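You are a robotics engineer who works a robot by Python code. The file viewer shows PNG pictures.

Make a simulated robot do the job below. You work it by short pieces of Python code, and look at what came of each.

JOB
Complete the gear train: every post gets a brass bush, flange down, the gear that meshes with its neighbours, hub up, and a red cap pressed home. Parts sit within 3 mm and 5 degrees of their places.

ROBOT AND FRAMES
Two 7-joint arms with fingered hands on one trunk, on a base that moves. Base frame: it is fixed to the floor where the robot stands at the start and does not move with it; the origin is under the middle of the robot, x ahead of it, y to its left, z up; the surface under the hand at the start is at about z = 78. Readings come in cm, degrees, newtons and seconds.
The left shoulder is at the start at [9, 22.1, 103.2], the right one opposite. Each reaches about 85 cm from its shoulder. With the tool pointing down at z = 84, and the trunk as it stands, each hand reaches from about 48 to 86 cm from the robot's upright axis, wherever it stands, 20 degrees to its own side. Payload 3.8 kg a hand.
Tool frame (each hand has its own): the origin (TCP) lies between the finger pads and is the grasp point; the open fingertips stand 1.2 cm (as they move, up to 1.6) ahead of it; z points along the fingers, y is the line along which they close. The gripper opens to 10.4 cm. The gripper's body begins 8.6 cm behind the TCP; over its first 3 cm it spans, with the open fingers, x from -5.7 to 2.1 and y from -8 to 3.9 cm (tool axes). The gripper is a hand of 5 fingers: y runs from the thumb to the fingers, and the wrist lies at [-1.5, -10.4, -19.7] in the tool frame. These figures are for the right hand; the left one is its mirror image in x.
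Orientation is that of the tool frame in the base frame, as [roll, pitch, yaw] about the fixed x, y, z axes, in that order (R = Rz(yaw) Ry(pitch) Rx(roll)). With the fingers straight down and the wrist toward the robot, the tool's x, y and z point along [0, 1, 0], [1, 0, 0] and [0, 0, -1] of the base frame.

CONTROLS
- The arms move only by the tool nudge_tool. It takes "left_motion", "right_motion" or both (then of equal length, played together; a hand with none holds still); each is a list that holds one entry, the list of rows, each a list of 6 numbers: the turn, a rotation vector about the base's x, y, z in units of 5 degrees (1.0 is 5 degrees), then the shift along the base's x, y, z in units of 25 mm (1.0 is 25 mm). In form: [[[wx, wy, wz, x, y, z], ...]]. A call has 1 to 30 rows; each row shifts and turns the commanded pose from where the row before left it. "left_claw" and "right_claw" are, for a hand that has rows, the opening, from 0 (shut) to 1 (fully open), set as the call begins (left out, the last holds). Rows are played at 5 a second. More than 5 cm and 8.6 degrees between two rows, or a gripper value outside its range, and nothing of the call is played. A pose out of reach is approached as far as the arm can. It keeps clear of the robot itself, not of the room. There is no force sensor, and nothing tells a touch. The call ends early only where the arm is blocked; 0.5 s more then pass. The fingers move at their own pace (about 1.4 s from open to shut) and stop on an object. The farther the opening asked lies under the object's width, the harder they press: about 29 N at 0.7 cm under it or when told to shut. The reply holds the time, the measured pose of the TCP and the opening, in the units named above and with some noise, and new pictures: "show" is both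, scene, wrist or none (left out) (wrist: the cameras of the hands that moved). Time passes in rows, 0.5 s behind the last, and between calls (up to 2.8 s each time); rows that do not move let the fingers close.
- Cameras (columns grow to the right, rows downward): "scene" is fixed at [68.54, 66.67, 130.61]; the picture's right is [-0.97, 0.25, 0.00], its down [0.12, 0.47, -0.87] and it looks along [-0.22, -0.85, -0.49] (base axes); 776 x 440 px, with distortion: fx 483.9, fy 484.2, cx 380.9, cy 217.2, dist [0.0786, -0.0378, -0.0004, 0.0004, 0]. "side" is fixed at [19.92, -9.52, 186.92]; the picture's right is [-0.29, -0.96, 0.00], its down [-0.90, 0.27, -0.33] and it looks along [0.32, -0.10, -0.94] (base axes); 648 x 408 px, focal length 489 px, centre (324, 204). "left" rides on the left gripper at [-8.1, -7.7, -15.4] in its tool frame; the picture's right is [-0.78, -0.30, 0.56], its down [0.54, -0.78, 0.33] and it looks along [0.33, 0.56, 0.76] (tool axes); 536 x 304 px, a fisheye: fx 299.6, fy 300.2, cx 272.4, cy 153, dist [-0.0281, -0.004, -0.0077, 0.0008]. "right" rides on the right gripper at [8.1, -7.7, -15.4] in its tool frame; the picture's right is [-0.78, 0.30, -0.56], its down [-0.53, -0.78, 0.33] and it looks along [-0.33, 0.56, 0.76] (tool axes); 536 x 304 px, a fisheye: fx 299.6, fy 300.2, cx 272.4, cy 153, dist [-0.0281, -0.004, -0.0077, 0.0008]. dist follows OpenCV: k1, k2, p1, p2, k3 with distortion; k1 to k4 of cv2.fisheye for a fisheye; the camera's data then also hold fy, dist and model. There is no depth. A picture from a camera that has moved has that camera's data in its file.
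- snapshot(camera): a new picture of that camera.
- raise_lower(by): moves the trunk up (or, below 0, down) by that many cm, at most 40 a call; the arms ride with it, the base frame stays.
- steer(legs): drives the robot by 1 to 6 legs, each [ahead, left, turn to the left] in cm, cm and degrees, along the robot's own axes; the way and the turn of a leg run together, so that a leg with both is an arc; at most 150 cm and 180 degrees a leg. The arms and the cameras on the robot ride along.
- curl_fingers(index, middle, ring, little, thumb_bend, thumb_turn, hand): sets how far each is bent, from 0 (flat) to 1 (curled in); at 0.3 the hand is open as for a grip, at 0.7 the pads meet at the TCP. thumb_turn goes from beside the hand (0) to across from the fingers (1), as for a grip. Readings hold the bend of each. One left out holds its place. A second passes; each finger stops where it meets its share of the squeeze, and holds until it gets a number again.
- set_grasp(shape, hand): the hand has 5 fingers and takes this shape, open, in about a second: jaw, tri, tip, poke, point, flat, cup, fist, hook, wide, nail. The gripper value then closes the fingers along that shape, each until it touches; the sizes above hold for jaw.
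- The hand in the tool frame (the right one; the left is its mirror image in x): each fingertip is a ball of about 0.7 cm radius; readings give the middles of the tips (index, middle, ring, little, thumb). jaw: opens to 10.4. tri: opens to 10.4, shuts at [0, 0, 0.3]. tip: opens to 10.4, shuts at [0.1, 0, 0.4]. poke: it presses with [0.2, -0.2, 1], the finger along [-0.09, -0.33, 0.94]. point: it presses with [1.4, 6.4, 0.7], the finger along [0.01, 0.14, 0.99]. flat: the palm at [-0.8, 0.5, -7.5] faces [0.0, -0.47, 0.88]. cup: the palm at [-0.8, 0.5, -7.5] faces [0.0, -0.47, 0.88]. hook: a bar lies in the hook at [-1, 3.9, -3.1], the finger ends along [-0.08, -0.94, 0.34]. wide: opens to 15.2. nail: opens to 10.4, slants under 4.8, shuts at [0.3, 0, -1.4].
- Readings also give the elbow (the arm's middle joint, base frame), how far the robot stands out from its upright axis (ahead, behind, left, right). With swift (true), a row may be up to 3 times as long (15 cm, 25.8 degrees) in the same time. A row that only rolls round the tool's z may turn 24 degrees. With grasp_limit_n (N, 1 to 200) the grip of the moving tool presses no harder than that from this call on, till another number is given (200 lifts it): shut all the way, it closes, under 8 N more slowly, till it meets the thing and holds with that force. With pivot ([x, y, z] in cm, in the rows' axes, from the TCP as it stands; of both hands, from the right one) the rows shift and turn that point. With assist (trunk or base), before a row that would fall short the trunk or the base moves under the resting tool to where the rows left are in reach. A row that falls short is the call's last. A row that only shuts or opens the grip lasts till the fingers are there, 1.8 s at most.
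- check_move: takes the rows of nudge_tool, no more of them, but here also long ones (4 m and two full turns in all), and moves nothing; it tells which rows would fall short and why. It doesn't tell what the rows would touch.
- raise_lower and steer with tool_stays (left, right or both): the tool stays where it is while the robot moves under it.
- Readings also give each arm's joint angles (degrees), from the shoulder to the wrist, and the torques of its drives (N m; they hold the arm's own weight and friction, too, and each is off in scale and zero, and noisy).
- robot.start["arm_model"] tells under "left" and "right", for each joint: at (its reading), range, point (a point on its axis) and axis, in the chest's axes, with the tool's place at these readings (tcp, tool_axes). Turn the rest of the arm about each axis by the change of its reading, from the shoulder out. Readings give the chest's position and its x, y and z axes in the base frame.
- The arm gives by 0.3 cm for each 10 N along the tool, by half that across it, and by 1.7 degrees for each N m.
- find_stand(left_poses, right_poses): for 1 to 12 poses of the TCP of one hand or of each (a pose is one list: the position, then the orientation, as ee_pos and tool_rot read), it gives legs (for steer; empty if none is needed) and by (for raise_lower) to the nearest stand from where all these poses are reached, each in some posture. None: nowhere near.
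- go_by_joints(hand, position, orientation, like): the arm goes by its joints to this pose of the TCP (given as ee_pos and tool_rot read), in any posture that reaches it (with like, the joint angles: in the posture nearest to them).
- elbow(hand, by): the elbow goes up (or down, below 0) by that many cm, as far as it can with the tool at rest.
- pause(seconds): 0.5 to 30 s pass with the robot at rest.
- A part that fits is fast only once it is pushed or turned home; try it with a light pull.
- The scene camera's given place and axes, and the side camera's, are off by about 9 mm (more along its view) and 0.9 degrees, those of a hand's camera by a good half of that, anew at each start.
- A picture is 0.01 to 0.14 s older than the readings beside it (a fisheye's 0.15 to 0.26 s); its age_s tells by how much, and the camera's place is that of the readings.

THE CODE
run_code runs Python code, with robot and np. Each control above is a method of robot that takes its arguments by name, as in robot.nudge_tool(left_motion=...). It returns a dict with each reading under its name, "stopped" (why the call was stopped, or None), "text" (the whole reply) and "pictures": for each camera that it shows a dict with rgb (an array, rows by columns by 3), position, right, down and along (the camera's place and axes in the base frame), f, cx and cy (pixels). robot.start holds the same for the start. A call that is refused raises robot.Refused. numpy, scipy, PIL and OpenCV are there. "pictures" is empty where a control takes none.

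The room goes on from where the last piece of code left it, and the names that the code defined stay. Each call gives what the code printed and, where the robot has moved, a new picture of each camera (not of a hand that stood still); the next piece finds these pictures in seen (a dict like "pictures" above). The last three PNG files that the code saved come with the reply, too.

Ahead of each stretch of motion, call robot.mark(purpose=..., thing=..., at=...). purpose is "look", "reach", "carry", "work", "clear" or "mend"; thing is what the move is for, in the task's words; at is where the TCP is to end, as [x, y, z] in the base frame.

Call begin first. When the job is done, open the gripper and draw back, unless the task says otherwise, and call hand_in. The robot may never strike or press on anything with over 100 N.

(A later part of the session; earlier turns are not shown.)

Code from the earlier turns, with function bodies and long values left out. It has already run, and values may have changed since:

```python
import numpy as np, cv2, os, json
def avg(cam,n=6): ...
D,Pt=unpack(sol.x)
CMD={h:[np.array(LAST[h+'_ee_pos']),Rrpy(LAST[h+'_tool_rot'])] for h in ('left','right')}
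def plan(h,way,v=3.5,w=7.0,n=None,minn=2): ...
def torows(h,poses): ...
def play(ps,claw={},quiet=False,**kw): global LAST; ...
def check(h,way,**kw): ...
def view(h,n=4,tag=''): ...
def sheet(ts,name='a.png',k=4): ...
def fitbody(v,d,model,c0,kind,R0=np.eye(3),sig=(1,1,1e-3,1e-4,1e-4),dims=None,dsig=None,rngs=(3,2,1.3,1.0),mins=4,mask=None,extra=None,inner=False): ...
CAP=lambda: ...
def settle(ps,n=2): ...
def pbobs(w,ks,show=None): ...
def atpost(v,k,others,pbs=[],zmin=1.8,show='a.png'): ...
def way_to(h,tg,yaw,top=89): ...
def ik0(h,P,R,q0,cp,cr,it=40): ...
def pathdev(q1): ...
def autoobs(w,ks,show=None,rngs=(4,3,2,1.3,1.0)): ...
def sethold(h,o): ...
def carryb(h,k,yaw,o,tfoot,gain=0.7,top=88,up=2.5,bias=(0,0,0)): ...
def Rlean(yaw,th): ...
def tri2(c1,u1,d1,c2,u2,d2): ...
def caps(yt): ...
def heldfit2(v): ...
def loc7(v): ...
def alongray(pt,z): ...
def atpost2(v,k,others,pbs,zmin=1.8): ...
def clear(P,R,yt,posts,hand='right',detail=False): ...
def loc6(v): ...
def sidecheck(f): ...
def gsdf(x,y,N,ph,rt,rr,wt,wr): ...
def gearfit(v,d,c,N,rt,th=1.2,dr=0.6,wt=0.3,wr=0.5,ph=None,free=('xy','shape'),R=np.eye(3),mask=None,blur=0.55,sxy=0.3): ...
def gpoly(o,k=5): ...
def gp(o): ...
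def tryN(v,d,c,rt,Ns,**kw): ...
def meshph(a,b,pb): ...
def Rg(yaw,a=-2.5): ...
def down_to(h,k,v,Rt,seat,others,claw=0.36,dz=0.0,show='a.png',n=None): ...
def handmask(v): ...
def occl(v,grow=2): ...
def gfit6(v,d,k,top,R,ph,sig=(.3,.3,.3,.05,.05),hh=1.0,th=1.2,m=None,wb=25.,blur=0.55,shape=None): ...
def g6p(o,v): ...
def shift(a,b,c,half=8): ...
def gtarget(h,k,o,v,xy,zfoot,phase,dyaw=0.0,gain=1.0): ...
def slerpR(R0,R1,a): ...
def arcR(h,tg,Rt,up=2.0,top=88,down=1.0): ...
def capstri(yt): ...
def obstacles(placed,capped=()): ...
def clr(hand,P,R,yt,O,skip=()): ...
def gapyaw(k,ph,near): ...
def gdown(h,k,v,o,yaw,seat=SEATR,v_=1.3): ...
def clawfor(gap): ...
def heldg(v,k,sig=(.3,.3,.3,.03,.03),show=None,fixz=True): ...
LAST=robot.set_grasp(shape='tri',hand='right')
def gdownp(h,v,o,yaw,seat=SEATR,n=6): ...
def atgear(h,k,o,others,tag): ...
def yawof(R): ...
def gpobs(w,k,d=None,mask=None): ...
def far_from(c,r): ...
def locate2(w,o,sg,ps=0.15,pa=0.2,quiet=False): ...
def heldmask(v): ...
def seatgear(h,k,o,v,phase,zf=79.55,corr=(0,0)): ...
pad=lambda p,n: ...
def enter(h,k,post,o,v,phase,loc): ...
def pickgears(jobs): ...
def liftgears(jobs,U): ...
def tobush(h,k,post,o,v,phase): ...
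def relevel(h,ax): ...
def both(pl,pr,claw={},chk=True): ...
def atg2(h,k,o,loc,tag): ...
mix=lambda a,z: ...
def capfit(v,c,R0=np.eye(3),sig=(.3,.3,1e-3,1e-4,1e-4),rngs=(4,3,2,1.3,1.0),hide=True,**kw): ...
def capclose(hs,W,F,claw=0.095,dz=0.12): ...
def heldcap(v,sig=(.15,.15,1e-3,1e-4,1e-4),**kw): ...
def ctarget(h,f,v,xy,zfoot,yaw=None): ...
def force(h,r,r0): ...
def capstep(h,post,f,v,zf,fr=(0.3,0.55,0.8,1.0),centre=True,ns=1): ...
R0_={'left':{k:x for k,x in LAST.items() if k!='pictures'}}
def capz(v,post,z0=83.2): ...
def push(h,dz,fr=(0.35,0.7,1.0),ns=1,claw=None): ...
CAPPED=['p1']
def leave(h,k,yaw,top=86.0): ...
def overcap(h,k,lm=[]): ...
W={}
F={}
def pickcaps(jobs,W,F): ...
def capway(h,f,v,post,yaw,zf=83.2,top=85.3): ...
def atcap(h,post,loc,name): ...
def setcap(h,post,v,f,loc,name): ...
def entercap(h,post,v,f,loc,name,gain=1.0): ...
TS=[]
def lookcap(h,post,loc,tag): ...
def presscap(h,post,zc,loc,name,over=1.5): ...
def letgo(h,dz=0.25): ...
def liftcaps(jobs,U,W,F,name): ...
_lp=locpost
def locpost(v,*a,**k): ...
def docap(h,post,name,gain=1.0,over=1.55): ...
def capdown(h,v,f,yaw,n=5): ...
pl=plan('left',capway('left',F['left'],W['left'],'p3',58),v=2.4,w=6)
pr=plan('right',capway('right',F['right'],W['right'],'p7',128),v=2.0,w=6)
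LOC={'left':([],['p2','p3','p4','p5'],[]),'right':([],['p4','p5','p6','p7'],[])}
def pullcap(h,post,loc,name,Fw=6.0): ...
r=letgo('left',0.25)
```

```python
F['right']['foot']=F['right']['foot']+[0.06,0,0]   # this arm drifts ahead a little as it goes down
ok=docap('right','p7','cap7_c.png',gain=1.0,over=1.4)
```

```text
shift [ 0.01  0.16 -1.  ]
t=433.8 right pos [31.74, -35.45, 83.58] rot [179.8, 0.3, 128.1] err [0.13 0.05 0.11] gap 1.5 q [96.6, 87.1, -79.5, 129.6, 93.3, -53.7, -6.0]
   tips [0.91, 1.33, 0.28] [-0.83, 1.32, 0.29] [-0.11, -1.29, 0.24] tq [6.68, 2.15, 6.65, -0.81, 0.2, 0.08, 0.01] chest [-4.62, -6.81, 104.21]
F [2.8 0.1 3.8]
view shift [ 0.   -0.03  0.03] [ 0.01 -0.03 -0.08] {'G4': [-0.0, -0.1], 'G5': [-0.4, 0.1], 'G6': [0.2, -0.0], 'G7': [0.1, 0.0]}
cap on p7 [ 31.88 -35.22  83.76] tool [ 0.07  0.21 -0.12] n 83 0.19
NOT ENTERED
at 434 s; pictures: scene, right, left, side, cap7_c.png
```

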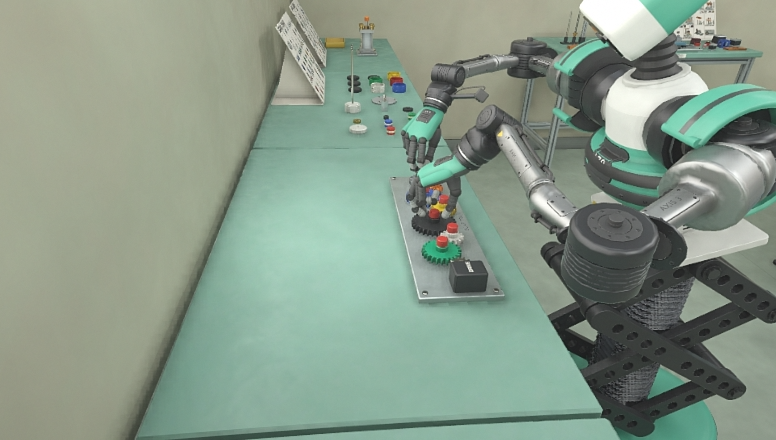

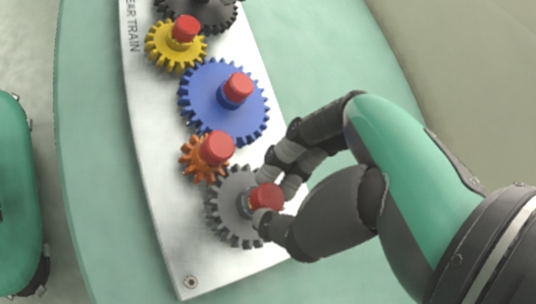

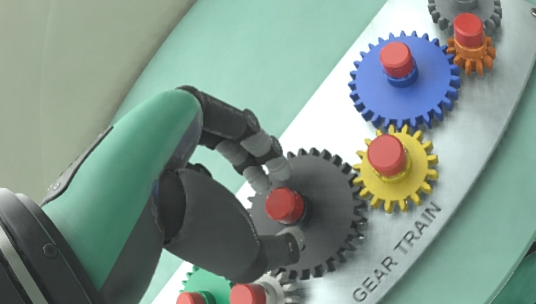

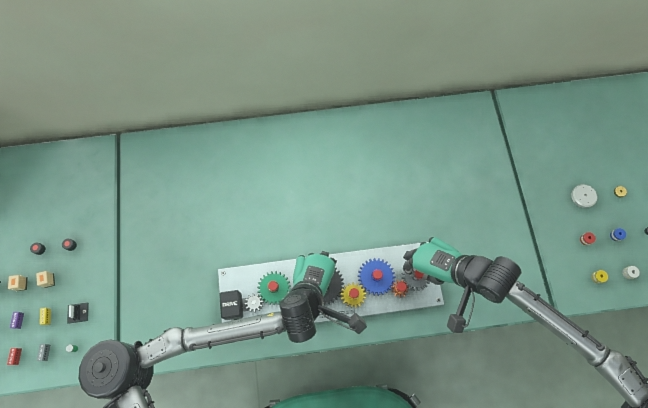

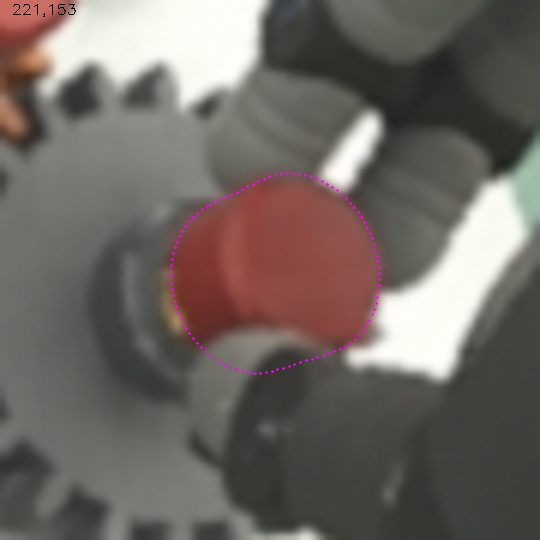

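```python
h='right'; p,R=CMD[h]
r=play({h:settle([(p+[0.1,0,0.0],R),(p+[0.1,0,-0.15],R)],1)}); Fz=force(h,r,R0_[h]); print('F',Fz.round(1))
f1=lookcap(h,'p7',LOC[h],'on')
if Fz[2]<3.2 and f1['c'][2]<83.65:
    zc=CMD[h][0][2]-(f1['c'][2]-83.2)
    Fe=presscap(h,'p7',zc,LOC[h],'cap7_d.png',over=1.4)
    if Fe is not False: ok=pullcap(h,'p7',LOC[h],'cap7_e.png')
```

```text
t=434.5 right pos [31.83, -35.46, 83.24] rot [179.9, 0.3, 128.3] err [ 0.12  0.04 -0.08] gap 1.51 q [96.3, 86.9, -79.7, 129.4, 93.0, -53.4, -6.0]
   tips [0.91, 1.33, 0.28] [-0.81, 1.24, 0.26] [-0.01, -1.35, 0.14] tq [7.51, 1.4, 8.11, -0.94, 0.3, 0.42, 0.04] chest [-4.59, -6.82, 104.2]
F [ 2.5 -0.2  0.6]
view shift [ 0.05 -0.03  0.12] [0.03 0.04 0.03] {'G4': [0.3, -0.2], 'G5': [-0.5, 0.1], 'G6': [-0.1, 0.0], 'G7': [0.3, 0.0]}
cap on p7 [ 31.88 -35.24  83.45] tool [ 0.11  0.19 -0.09] n 88 0.15
t=436.2 right pos [31.81, -35.36, 82.51] rot [179.3, 0.6, 128.1] err [0.1  0.14 0.84] gap 1.66 q [95.0, 87.1, -80.1, 129.5, 91.8, -51.6, -6.2]
   tips [0.91, 1.33, 0.28] [-1.09, 0.99, 0.01] [-0.07, -1.3, 0.21] tq [-0.45, 1.54, -0.22, -0.62, 0.06, -1.15, -0.13] chest [-4.84, -6.7, 104.16]
F [ 0.2 -2.9 23.4]
view shift [ 0.15  0.09 -0.09] [-0.    0.01 -0.01] {'G4': [0.1, -0.0], 'G5': [-0.1, 0.5], 'G6': [-0.0, -0.2], 'G7': [0.1, -0.1]}
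cap on p7 [ 31.88 -35.17  83.18] tool [ 0.11  0.08 -0.66] n 89 0.22
t=437.6 right pos [31.89, -35.56, 82.8] rot [-180.0, 0.2, 128.2] err [ 0.18 -0.06 -0.05] gap 1.46 q [95.3, 86.9, -79.5, 129.3, 92.6, -52.9, -6.1]
   tips [0.91, 1.51, 0.4] [-1.0, 1.12, 0.16] [-0.07, -1.3, 0.21] tq [8.83, 1.61, 9.56, -0.4, 0.41, 1.2, 0.05] chest [-4.72, -6.83, 104.18]
F [ 1.2 -1.4 -2.8]
view shift [0.15 0.01 0.01] [-0.03  0.07  0.06] {'G4': [0.2, -0.1], 'G5': [-0.2, 0.4], 'G6': [-0.2, -0.2], 'G7': [0.2, -0.0]}
cap on p7 [ 31.88 -35.19  83.19] tool [ 0.17  0.19 -0.46] n 85 0.12
press 23.4 eased -2.8 83.18 83.19
t=438.3 right pos [31.9, -35.57, 82.83] rot [-180.0, 0.1, 128.2] err [ 0.15 -0.02 -0.15] gap 1.45 q [95.3, 86.9, -79.4, 129.3, 92.8, -53.0, -6.3]
   tips [0.91, 1.51, 0.4] [-1.0, 1.12, 0.16] [-0.03, -1.29, 0.2] tq [10.38, 2.1, 11.21, -1.26, 0.19, 1.49, 0.0] chest [-4.7, -6.83, 104.18]
F [ 0.7  0.4 -6.8]
view shift [ 0.15  0.01 -0.  ] [0.01 0.06 0.09] {'G4': [0.2, -0.2], 'G5': [-0.1, 0.4], 'G6': [-0.1, 0.0], 'G7': [0.0, -0.2]}
cap on p7 [ 31.88 -35.2   83.18] tool [ 0.16  0.18 -0.43] n 89 0.11
HOLDS 0.12 [ 0.7  0.4 -6.8] 83.18
at 438 s; pictures: scene, right, side
```

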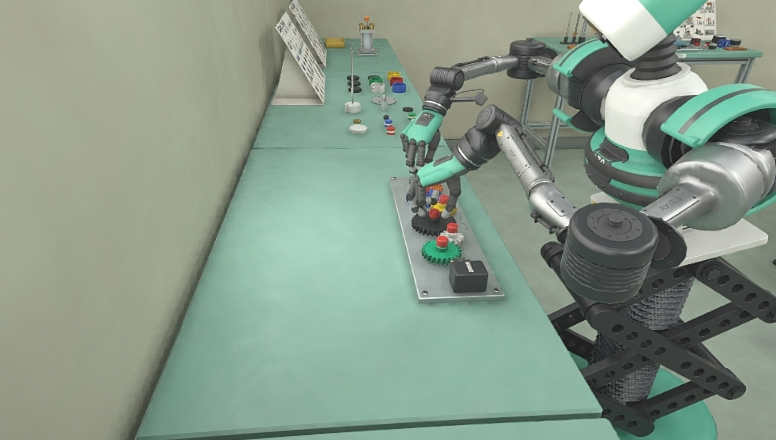

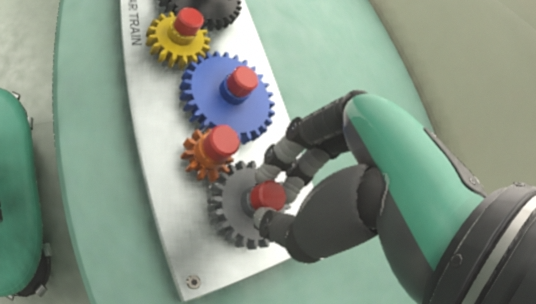

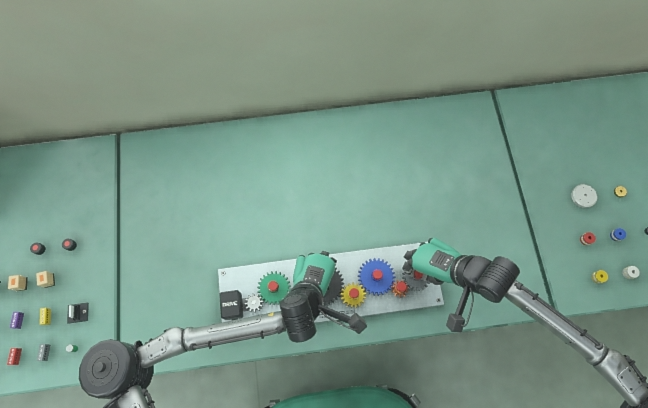

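```python
r=letgo('right',0.25); CAPPED.append('p7'); print(r['right_finger_gap'],force('right',r,R0_['right']).round(1))
FV={}
for hh,posts in (('left',['p3','p4','p5','p6']),('right',['p4','p5','p6','p7'])):
    w=view(hh,n=6,tag='final near'); G=_lp(w,*LOC[hh]); FV[hh]=w
    for k in posts: capz(w,k)
wl=[(CMD['left'][0]+[0,0,3.0],None),(np.array([38.5,-11.0,91.0]),62),(np.array([44.0,2.0,97.0]),72)]
wr=[(CMD['right'][0]+[0,0,3.0],None),(np.array([33.5,-37.0,91.0]),126),(np.array([40.0,-41.0,97.0]),118)]
pl=plan('left',wl,v=3.0,w=6); pr=plan('right',wr,v=3.0,w=6,n=len(pl))
print([p.round(1).tolist() for p,_ in pl]); print([p.round(1).tolist() for p,_ in pr])
print(robot.check_move(left_motion=[torows('left',pl)],right_motion=[torows('right',pr)])['text'][:80])
```

```text
1.98 [ 1.  -0.3 -0.6]
view shift [ 0.   -0.05 -0.06] [ 0.01  0.04 -0.06] {'G2': [0.2, 0.1], 'G3': [-0.0, 0.0], 'G4': [-0.5, -0.2], 'G5': [0.3, 0.0]}
p2 N 14 c [34.84 -8.75 80.8 ] ph 7.7 rt 2.29 rr 1.70 wt 0.27 wr 0.40 cost 6.58 n 717
p3 N 29 c [ 36.26 -15.1   80.8 ] ph 5.0 rt 4.54 rr 3.95 wt 0.27 wr 0.40 cost 6.54 n 4525
p4 N 17 c [ 31.99 -20.63  80.8 ] ph 5.2 rt 2.74 rr 2.15 wt 0.27 wr 0.40 cost 7.16 n 4507
p5 N 26 c [ 34.34 -26.76  80.8 ] ph 1.5 rt 4.09 rr 3.50 wt 0.27 wr 0.40 cost 6.74 n 5133
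cap on p3 [ 36.26 -15.14  83.13] tool [-0.13 -0.09 -0.09] n 107 0.2
cap on p4 [ 32.01 -20.65  83.25] tool [-7.06 -0.78 -0.17] n 104 0.21
cap on p5 [ 34.3  -26.76  83.2 ] tool [-11.03   4.39  -0.11] n 109 0.12
cap on p6 [ 30.39 -30.75  83.24] tool [-16.49   3.18  -0.11] n 62 0.2
view shift [ 0.09 -0.05  0.03] [ 0.01  0.04 -0.02] {'G4': [0.1, -0.2], 'G5': [-0.2, 0.2], 'G6': [-0.1, 0.2], 'G7': [0.2, -0.3]}
p4 N 17 c [ 32.   -20.67  80.8 ] ph 4.9 rt 2.74 rr 2.15 wt 0.27 wr 0.40 cost 6.78 n 2171
p5 N 26 c [ 34.32 -26.75  80.8 ] ph 1.6 rt 4.09 rr 3.50 wt 0.27 wr 0.40 cost 6.74 n 3913
p6 N 11 c [ 30.39 -30.74  80.8 ] ph 29.6 rt 1.84 rr 1.25 wt 0.27 wr 0.40 cost 7.11 n 1428
p7 N 20 c [ 31.84 -35.21  80.8 ] ph 7.0 rt 3.19 rr 2.60 wt 0.27 wr 0.40 cost 6.10 n 2490
cap on p4 [ 32.03 -20.64  83.14] tool [11.5   9.22 -0.5 ] n 17 0.23
cap on p5 [ 34.32 -26.76  83.17] tool [ 5.27  7.23 -0.53] n 96 0.1
cap on p6 [ 30.39 -30.75  83.23] tool [ 4.57  1.68 -0.59] n 52 0.11
cap on p7 [ 31.88 -35.19  83.17] tool [ 0.16  0.11 -0.52] n 97 0.19
[[36.5, -15.0, 83.8], [36.5, -15.0, 85.8], [37.0, -14.0, 88.3], [38.0, -12.1, 90.1], [39.0, -10.0, 91.8], [40.0, -7.8, 93.3], [41.0, -5.5, 94.6], [42.0, -3.1, 95.7], [43.0, -0.6, 96.5], [43.7, 1.2, 96.9], [44.0, 2.0, 97.0]]
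[[31.8, -35.5, 83.3], [31.8, -35.5, 84.8], [31.9, -35.6, 86.9], [32.4, -36.1, 88.8], [33.3, -36.8, 90.6], [34.3, -37.5, 92.2], [35.5, -38.3, 93.7], [36.9, -39.2, 95.0], [38.4, -40.1, 96.1], [39.5, -40.7, 96.8], [40.0, -41.0, 97.0]]
every row is in reach
left fingertips at the last pose, as now bent (base frame)
at 439 s; pictures: scene, right, side
```

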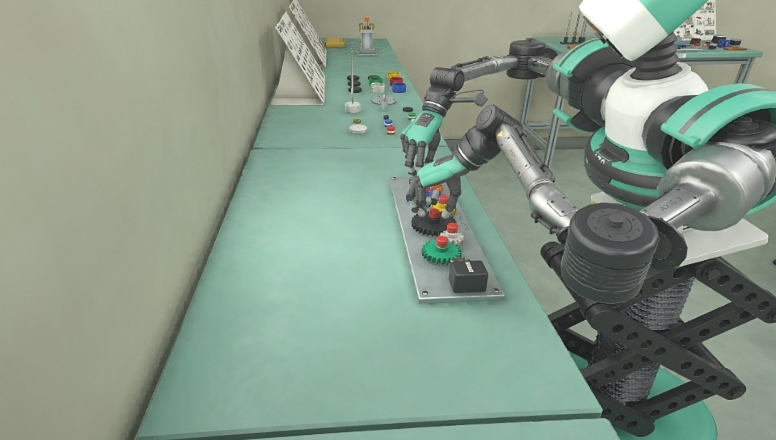

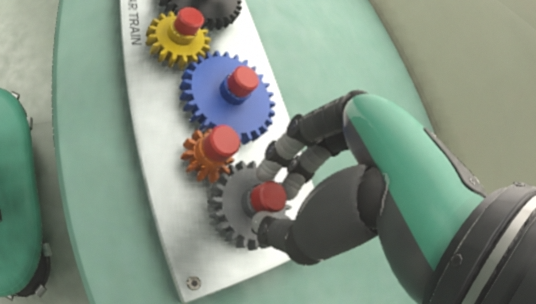

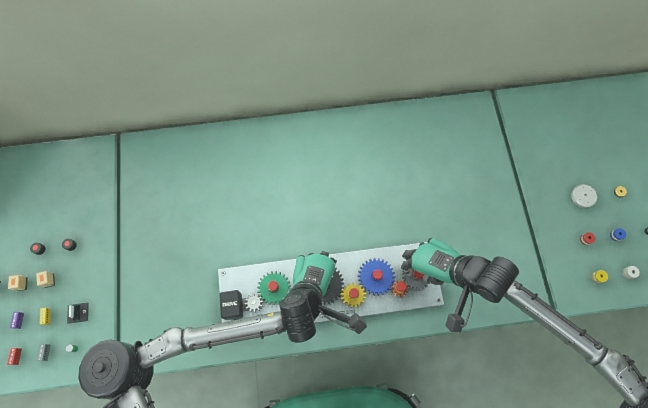

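```python
robot.mark(purpose='clear',thing='gear train',at=[40.0,-41.0,97.0])
r=play({'left':settle(pl),'right':settle(pr)},{'left':0.8,'right':0.8})
from PIL import Image
sc=avg('scene',8); sd=avg('side',8)
a=Image.fromarray(np.uint8(np.clip(sc['rgb'],0,255))).crop((375,160,525,315)).resize((900,930),Image.BICUBIC); a.save('final_scene.png')
b=Image.fromarray(np.uint8(np.clip(sd['rgb'],0,255))).crop((205,230,455,345)).resize((1500,690),Image.BICUBIC); b.save('final_side.png')
```

```text
t=442.2 left pos [43.8, 2.3, 96.89] rot [-180.0, 0.2, 72.1] err [-0.2   0.3  -0.11] gap 8.2 q [101.9, 58.4, -60.7, 121.8, 72.1, -90.1, 50.4]
   tips [-0.94, 4.85, 0.31] [0.73, 4.81, 0.34] [0.0, -4.99, 0.26] tq [11.73, -1.13, 7.65, 0.09, -0.61, 0.24, -0.01] chest [-4.83, -6.82, 104.45]
t=442.2 right pos [40.04, -40.87, 96.92] rot [179.9, 0.1, 118.1] err [ 0.04  0.13 -0.08] gap 8.49 q [110.6, 72.4, -73.0, 105.4, 98.9, -72.9, -2.7]
   tips [0.85, 4.79, 0.39] [-0.88, 4.93, 0.38] [-0.05, -5.03, 0.3] tq [12.56, -0.18, 9.74, -1.62, 0.01, 0.88, 0.02] chest [-4.83, -6.82, 104.45]
at 442 s; pictures: scene, right, left, side, final_scene.png, final_side.png
```

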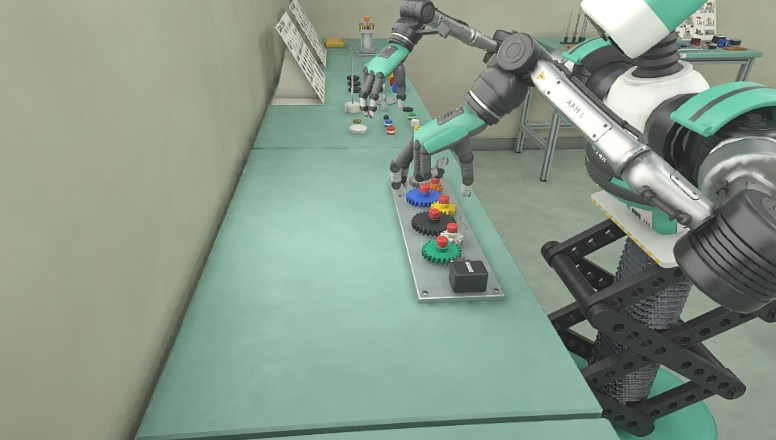

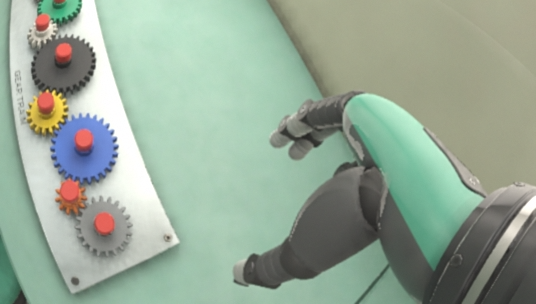

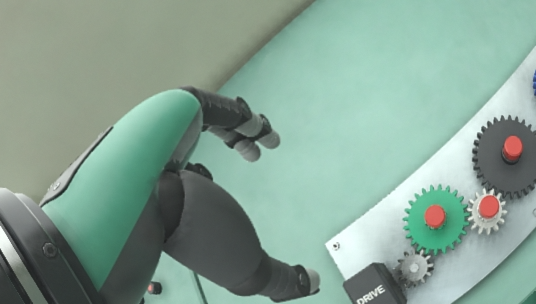

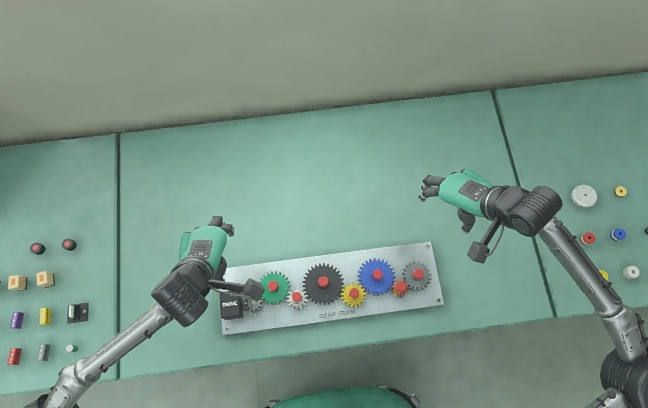

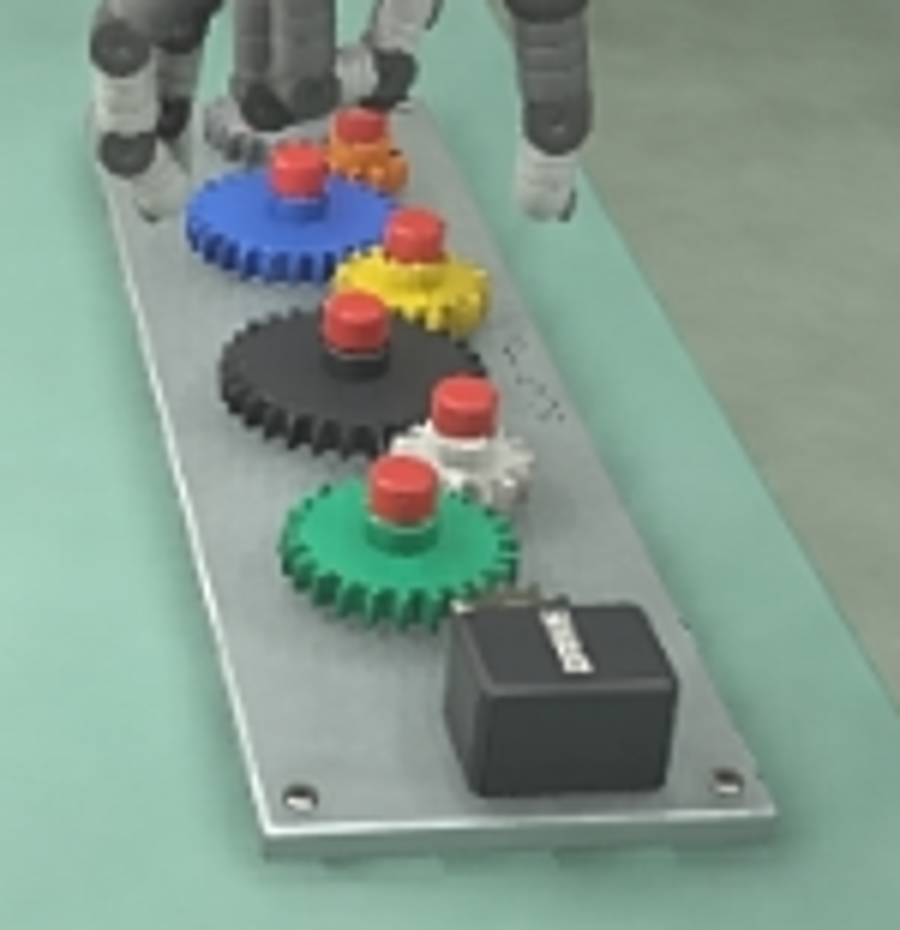

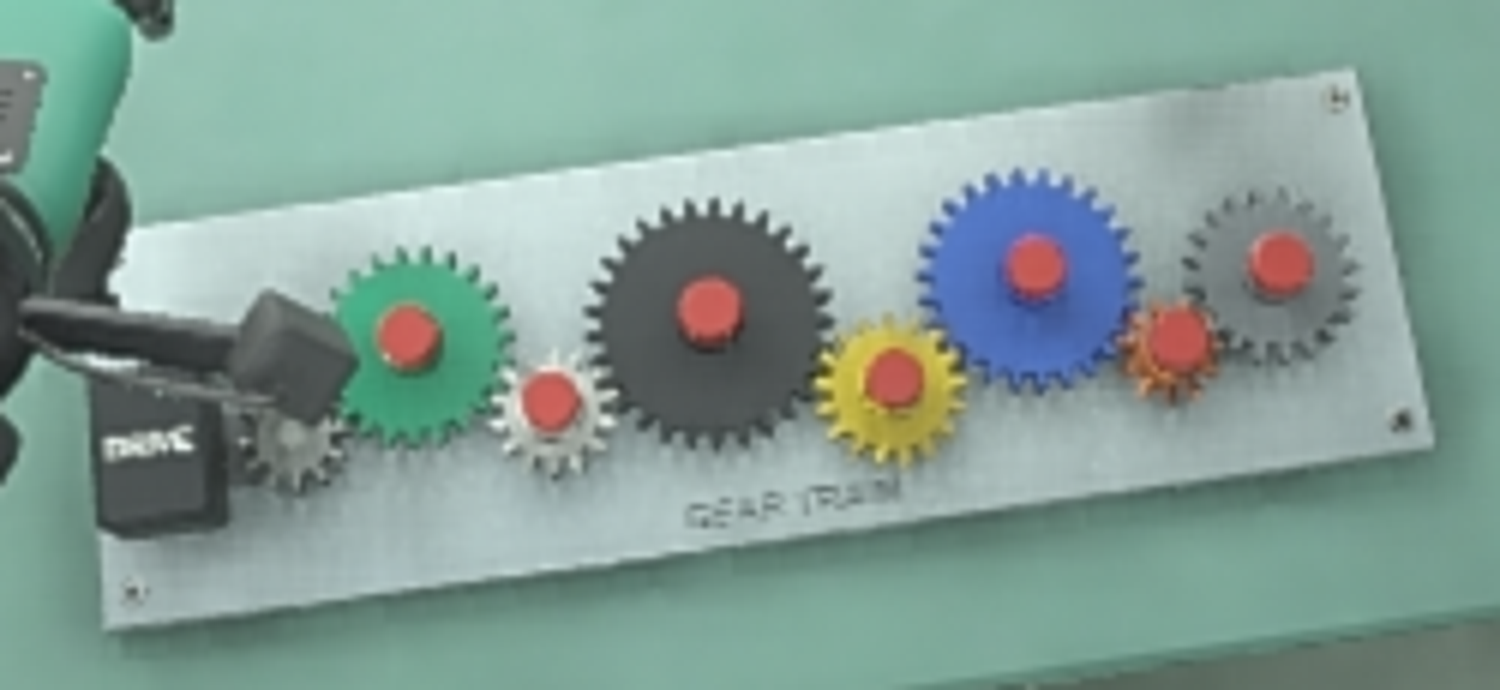

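```python
for k in ['p1','p2','p3','p4','p5','p6']:
    f_=fitbody(sc,D['scene'],CAP,np.r_[Pt[k][:2],83.2],'red',sig=(.05,.05,.6,1e-4,1e-4),rngs=(3,2,1.3,1)); print(k,f_['c'].round(2),f_['n'],round(f_['rms'],2))
s0=robot.start['pictures']
im=lambda x:Image.fromarray(np.uint8(np.clip(x,0,255)))
o=Image.new('RGB',(1296,408)); o.paste(im(s0['side']['rgb']),(0,0)); o.paste(im(sd['rgb']),(648,0)); o.save('cmp_side.png')
o=Image.new('RGB',(1200,700)); o.paste(im(s0['scene']['rgb']).crop((320,5,440,145)).resize((600,700),Image.BICUBIC),(0,0)); o.paste(im(sc['rgb']).crop((320,5,440,145)).resize((600,700),Image.BICUBIC),(600,0)); o.save('cmp_scene.png')
wr_=view('right',n=6,tag='final'); im(wr_['rgb']).crop((0,0,190,304)).resize((760,1216),Image.BICUBIC).save('final_right.png')
```

```text
p1 [38.52 -4.61 83.29] 38 0.1
p2 [34.82 -8.81 83.32] 37 0.1
p3 [ 36.25 -15.13  83.39] 23 0.16
p4 [ 32.02 -20.64  83.31] 24 0.11
p5 [ 34.31 -26.76  83.36] 26 0.11
p6 [ 30.38 -30.75  82.69] 18 0.33
at 442 s; pictures: cmp_side.png, cmp_scene.png, final_right.png
```

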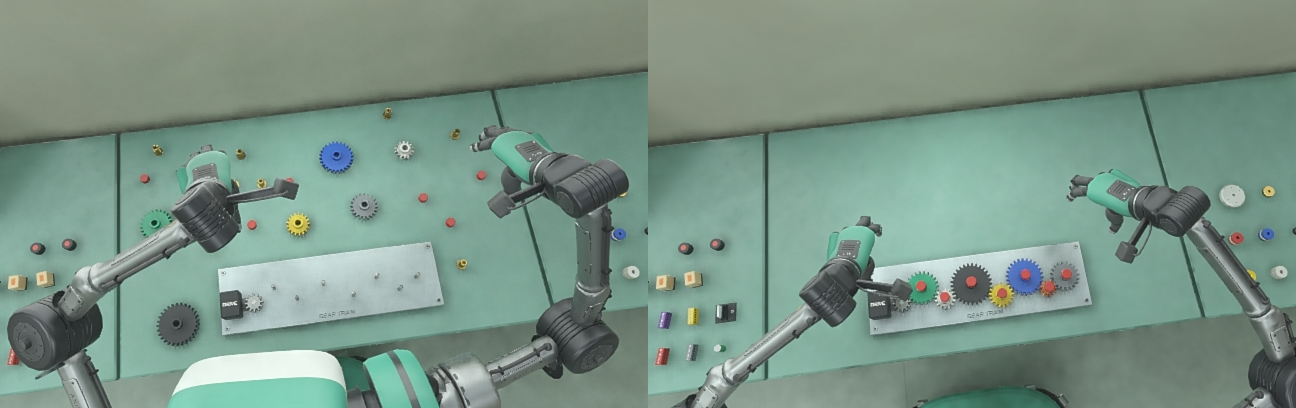

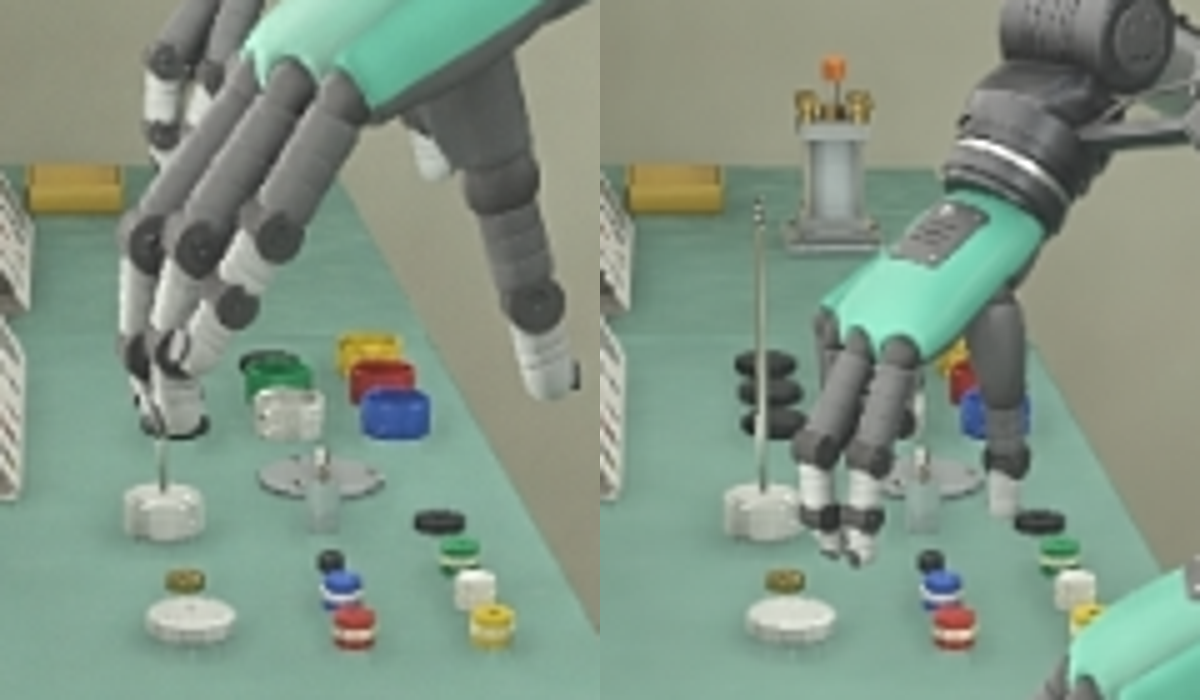

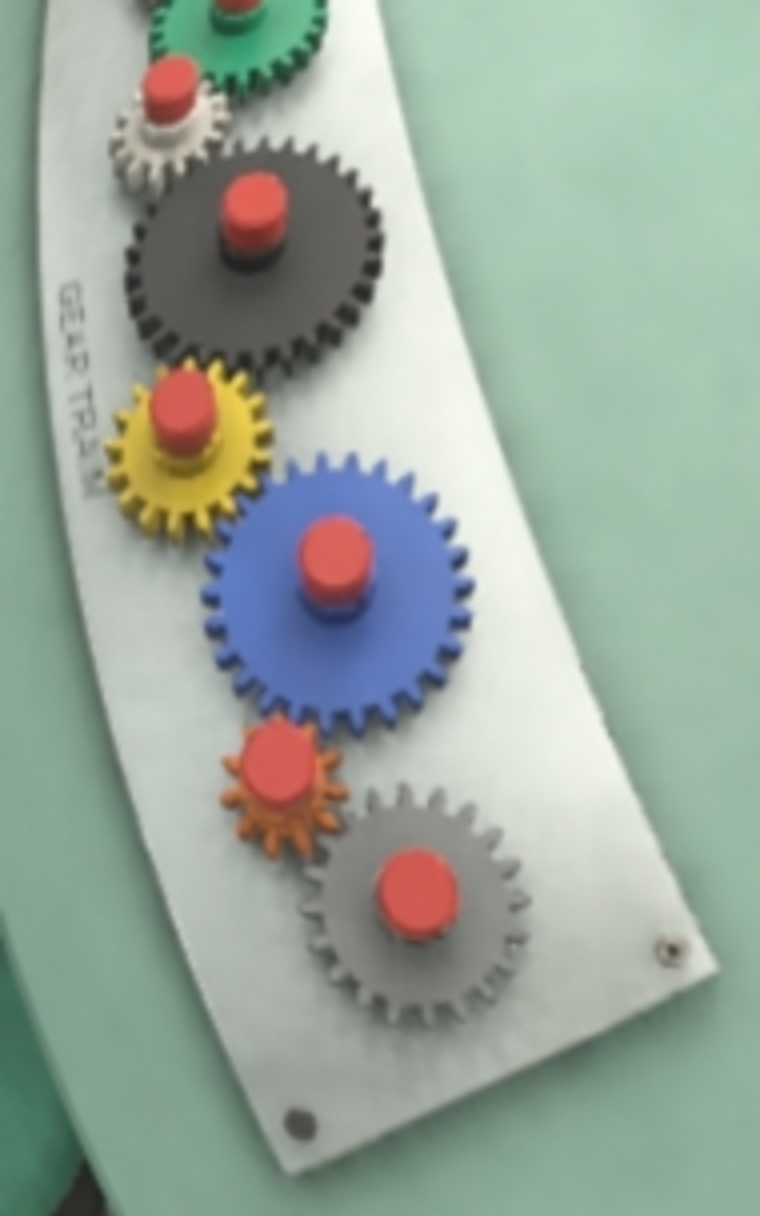

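Request:
hand_in()

```text
Handed in.
```

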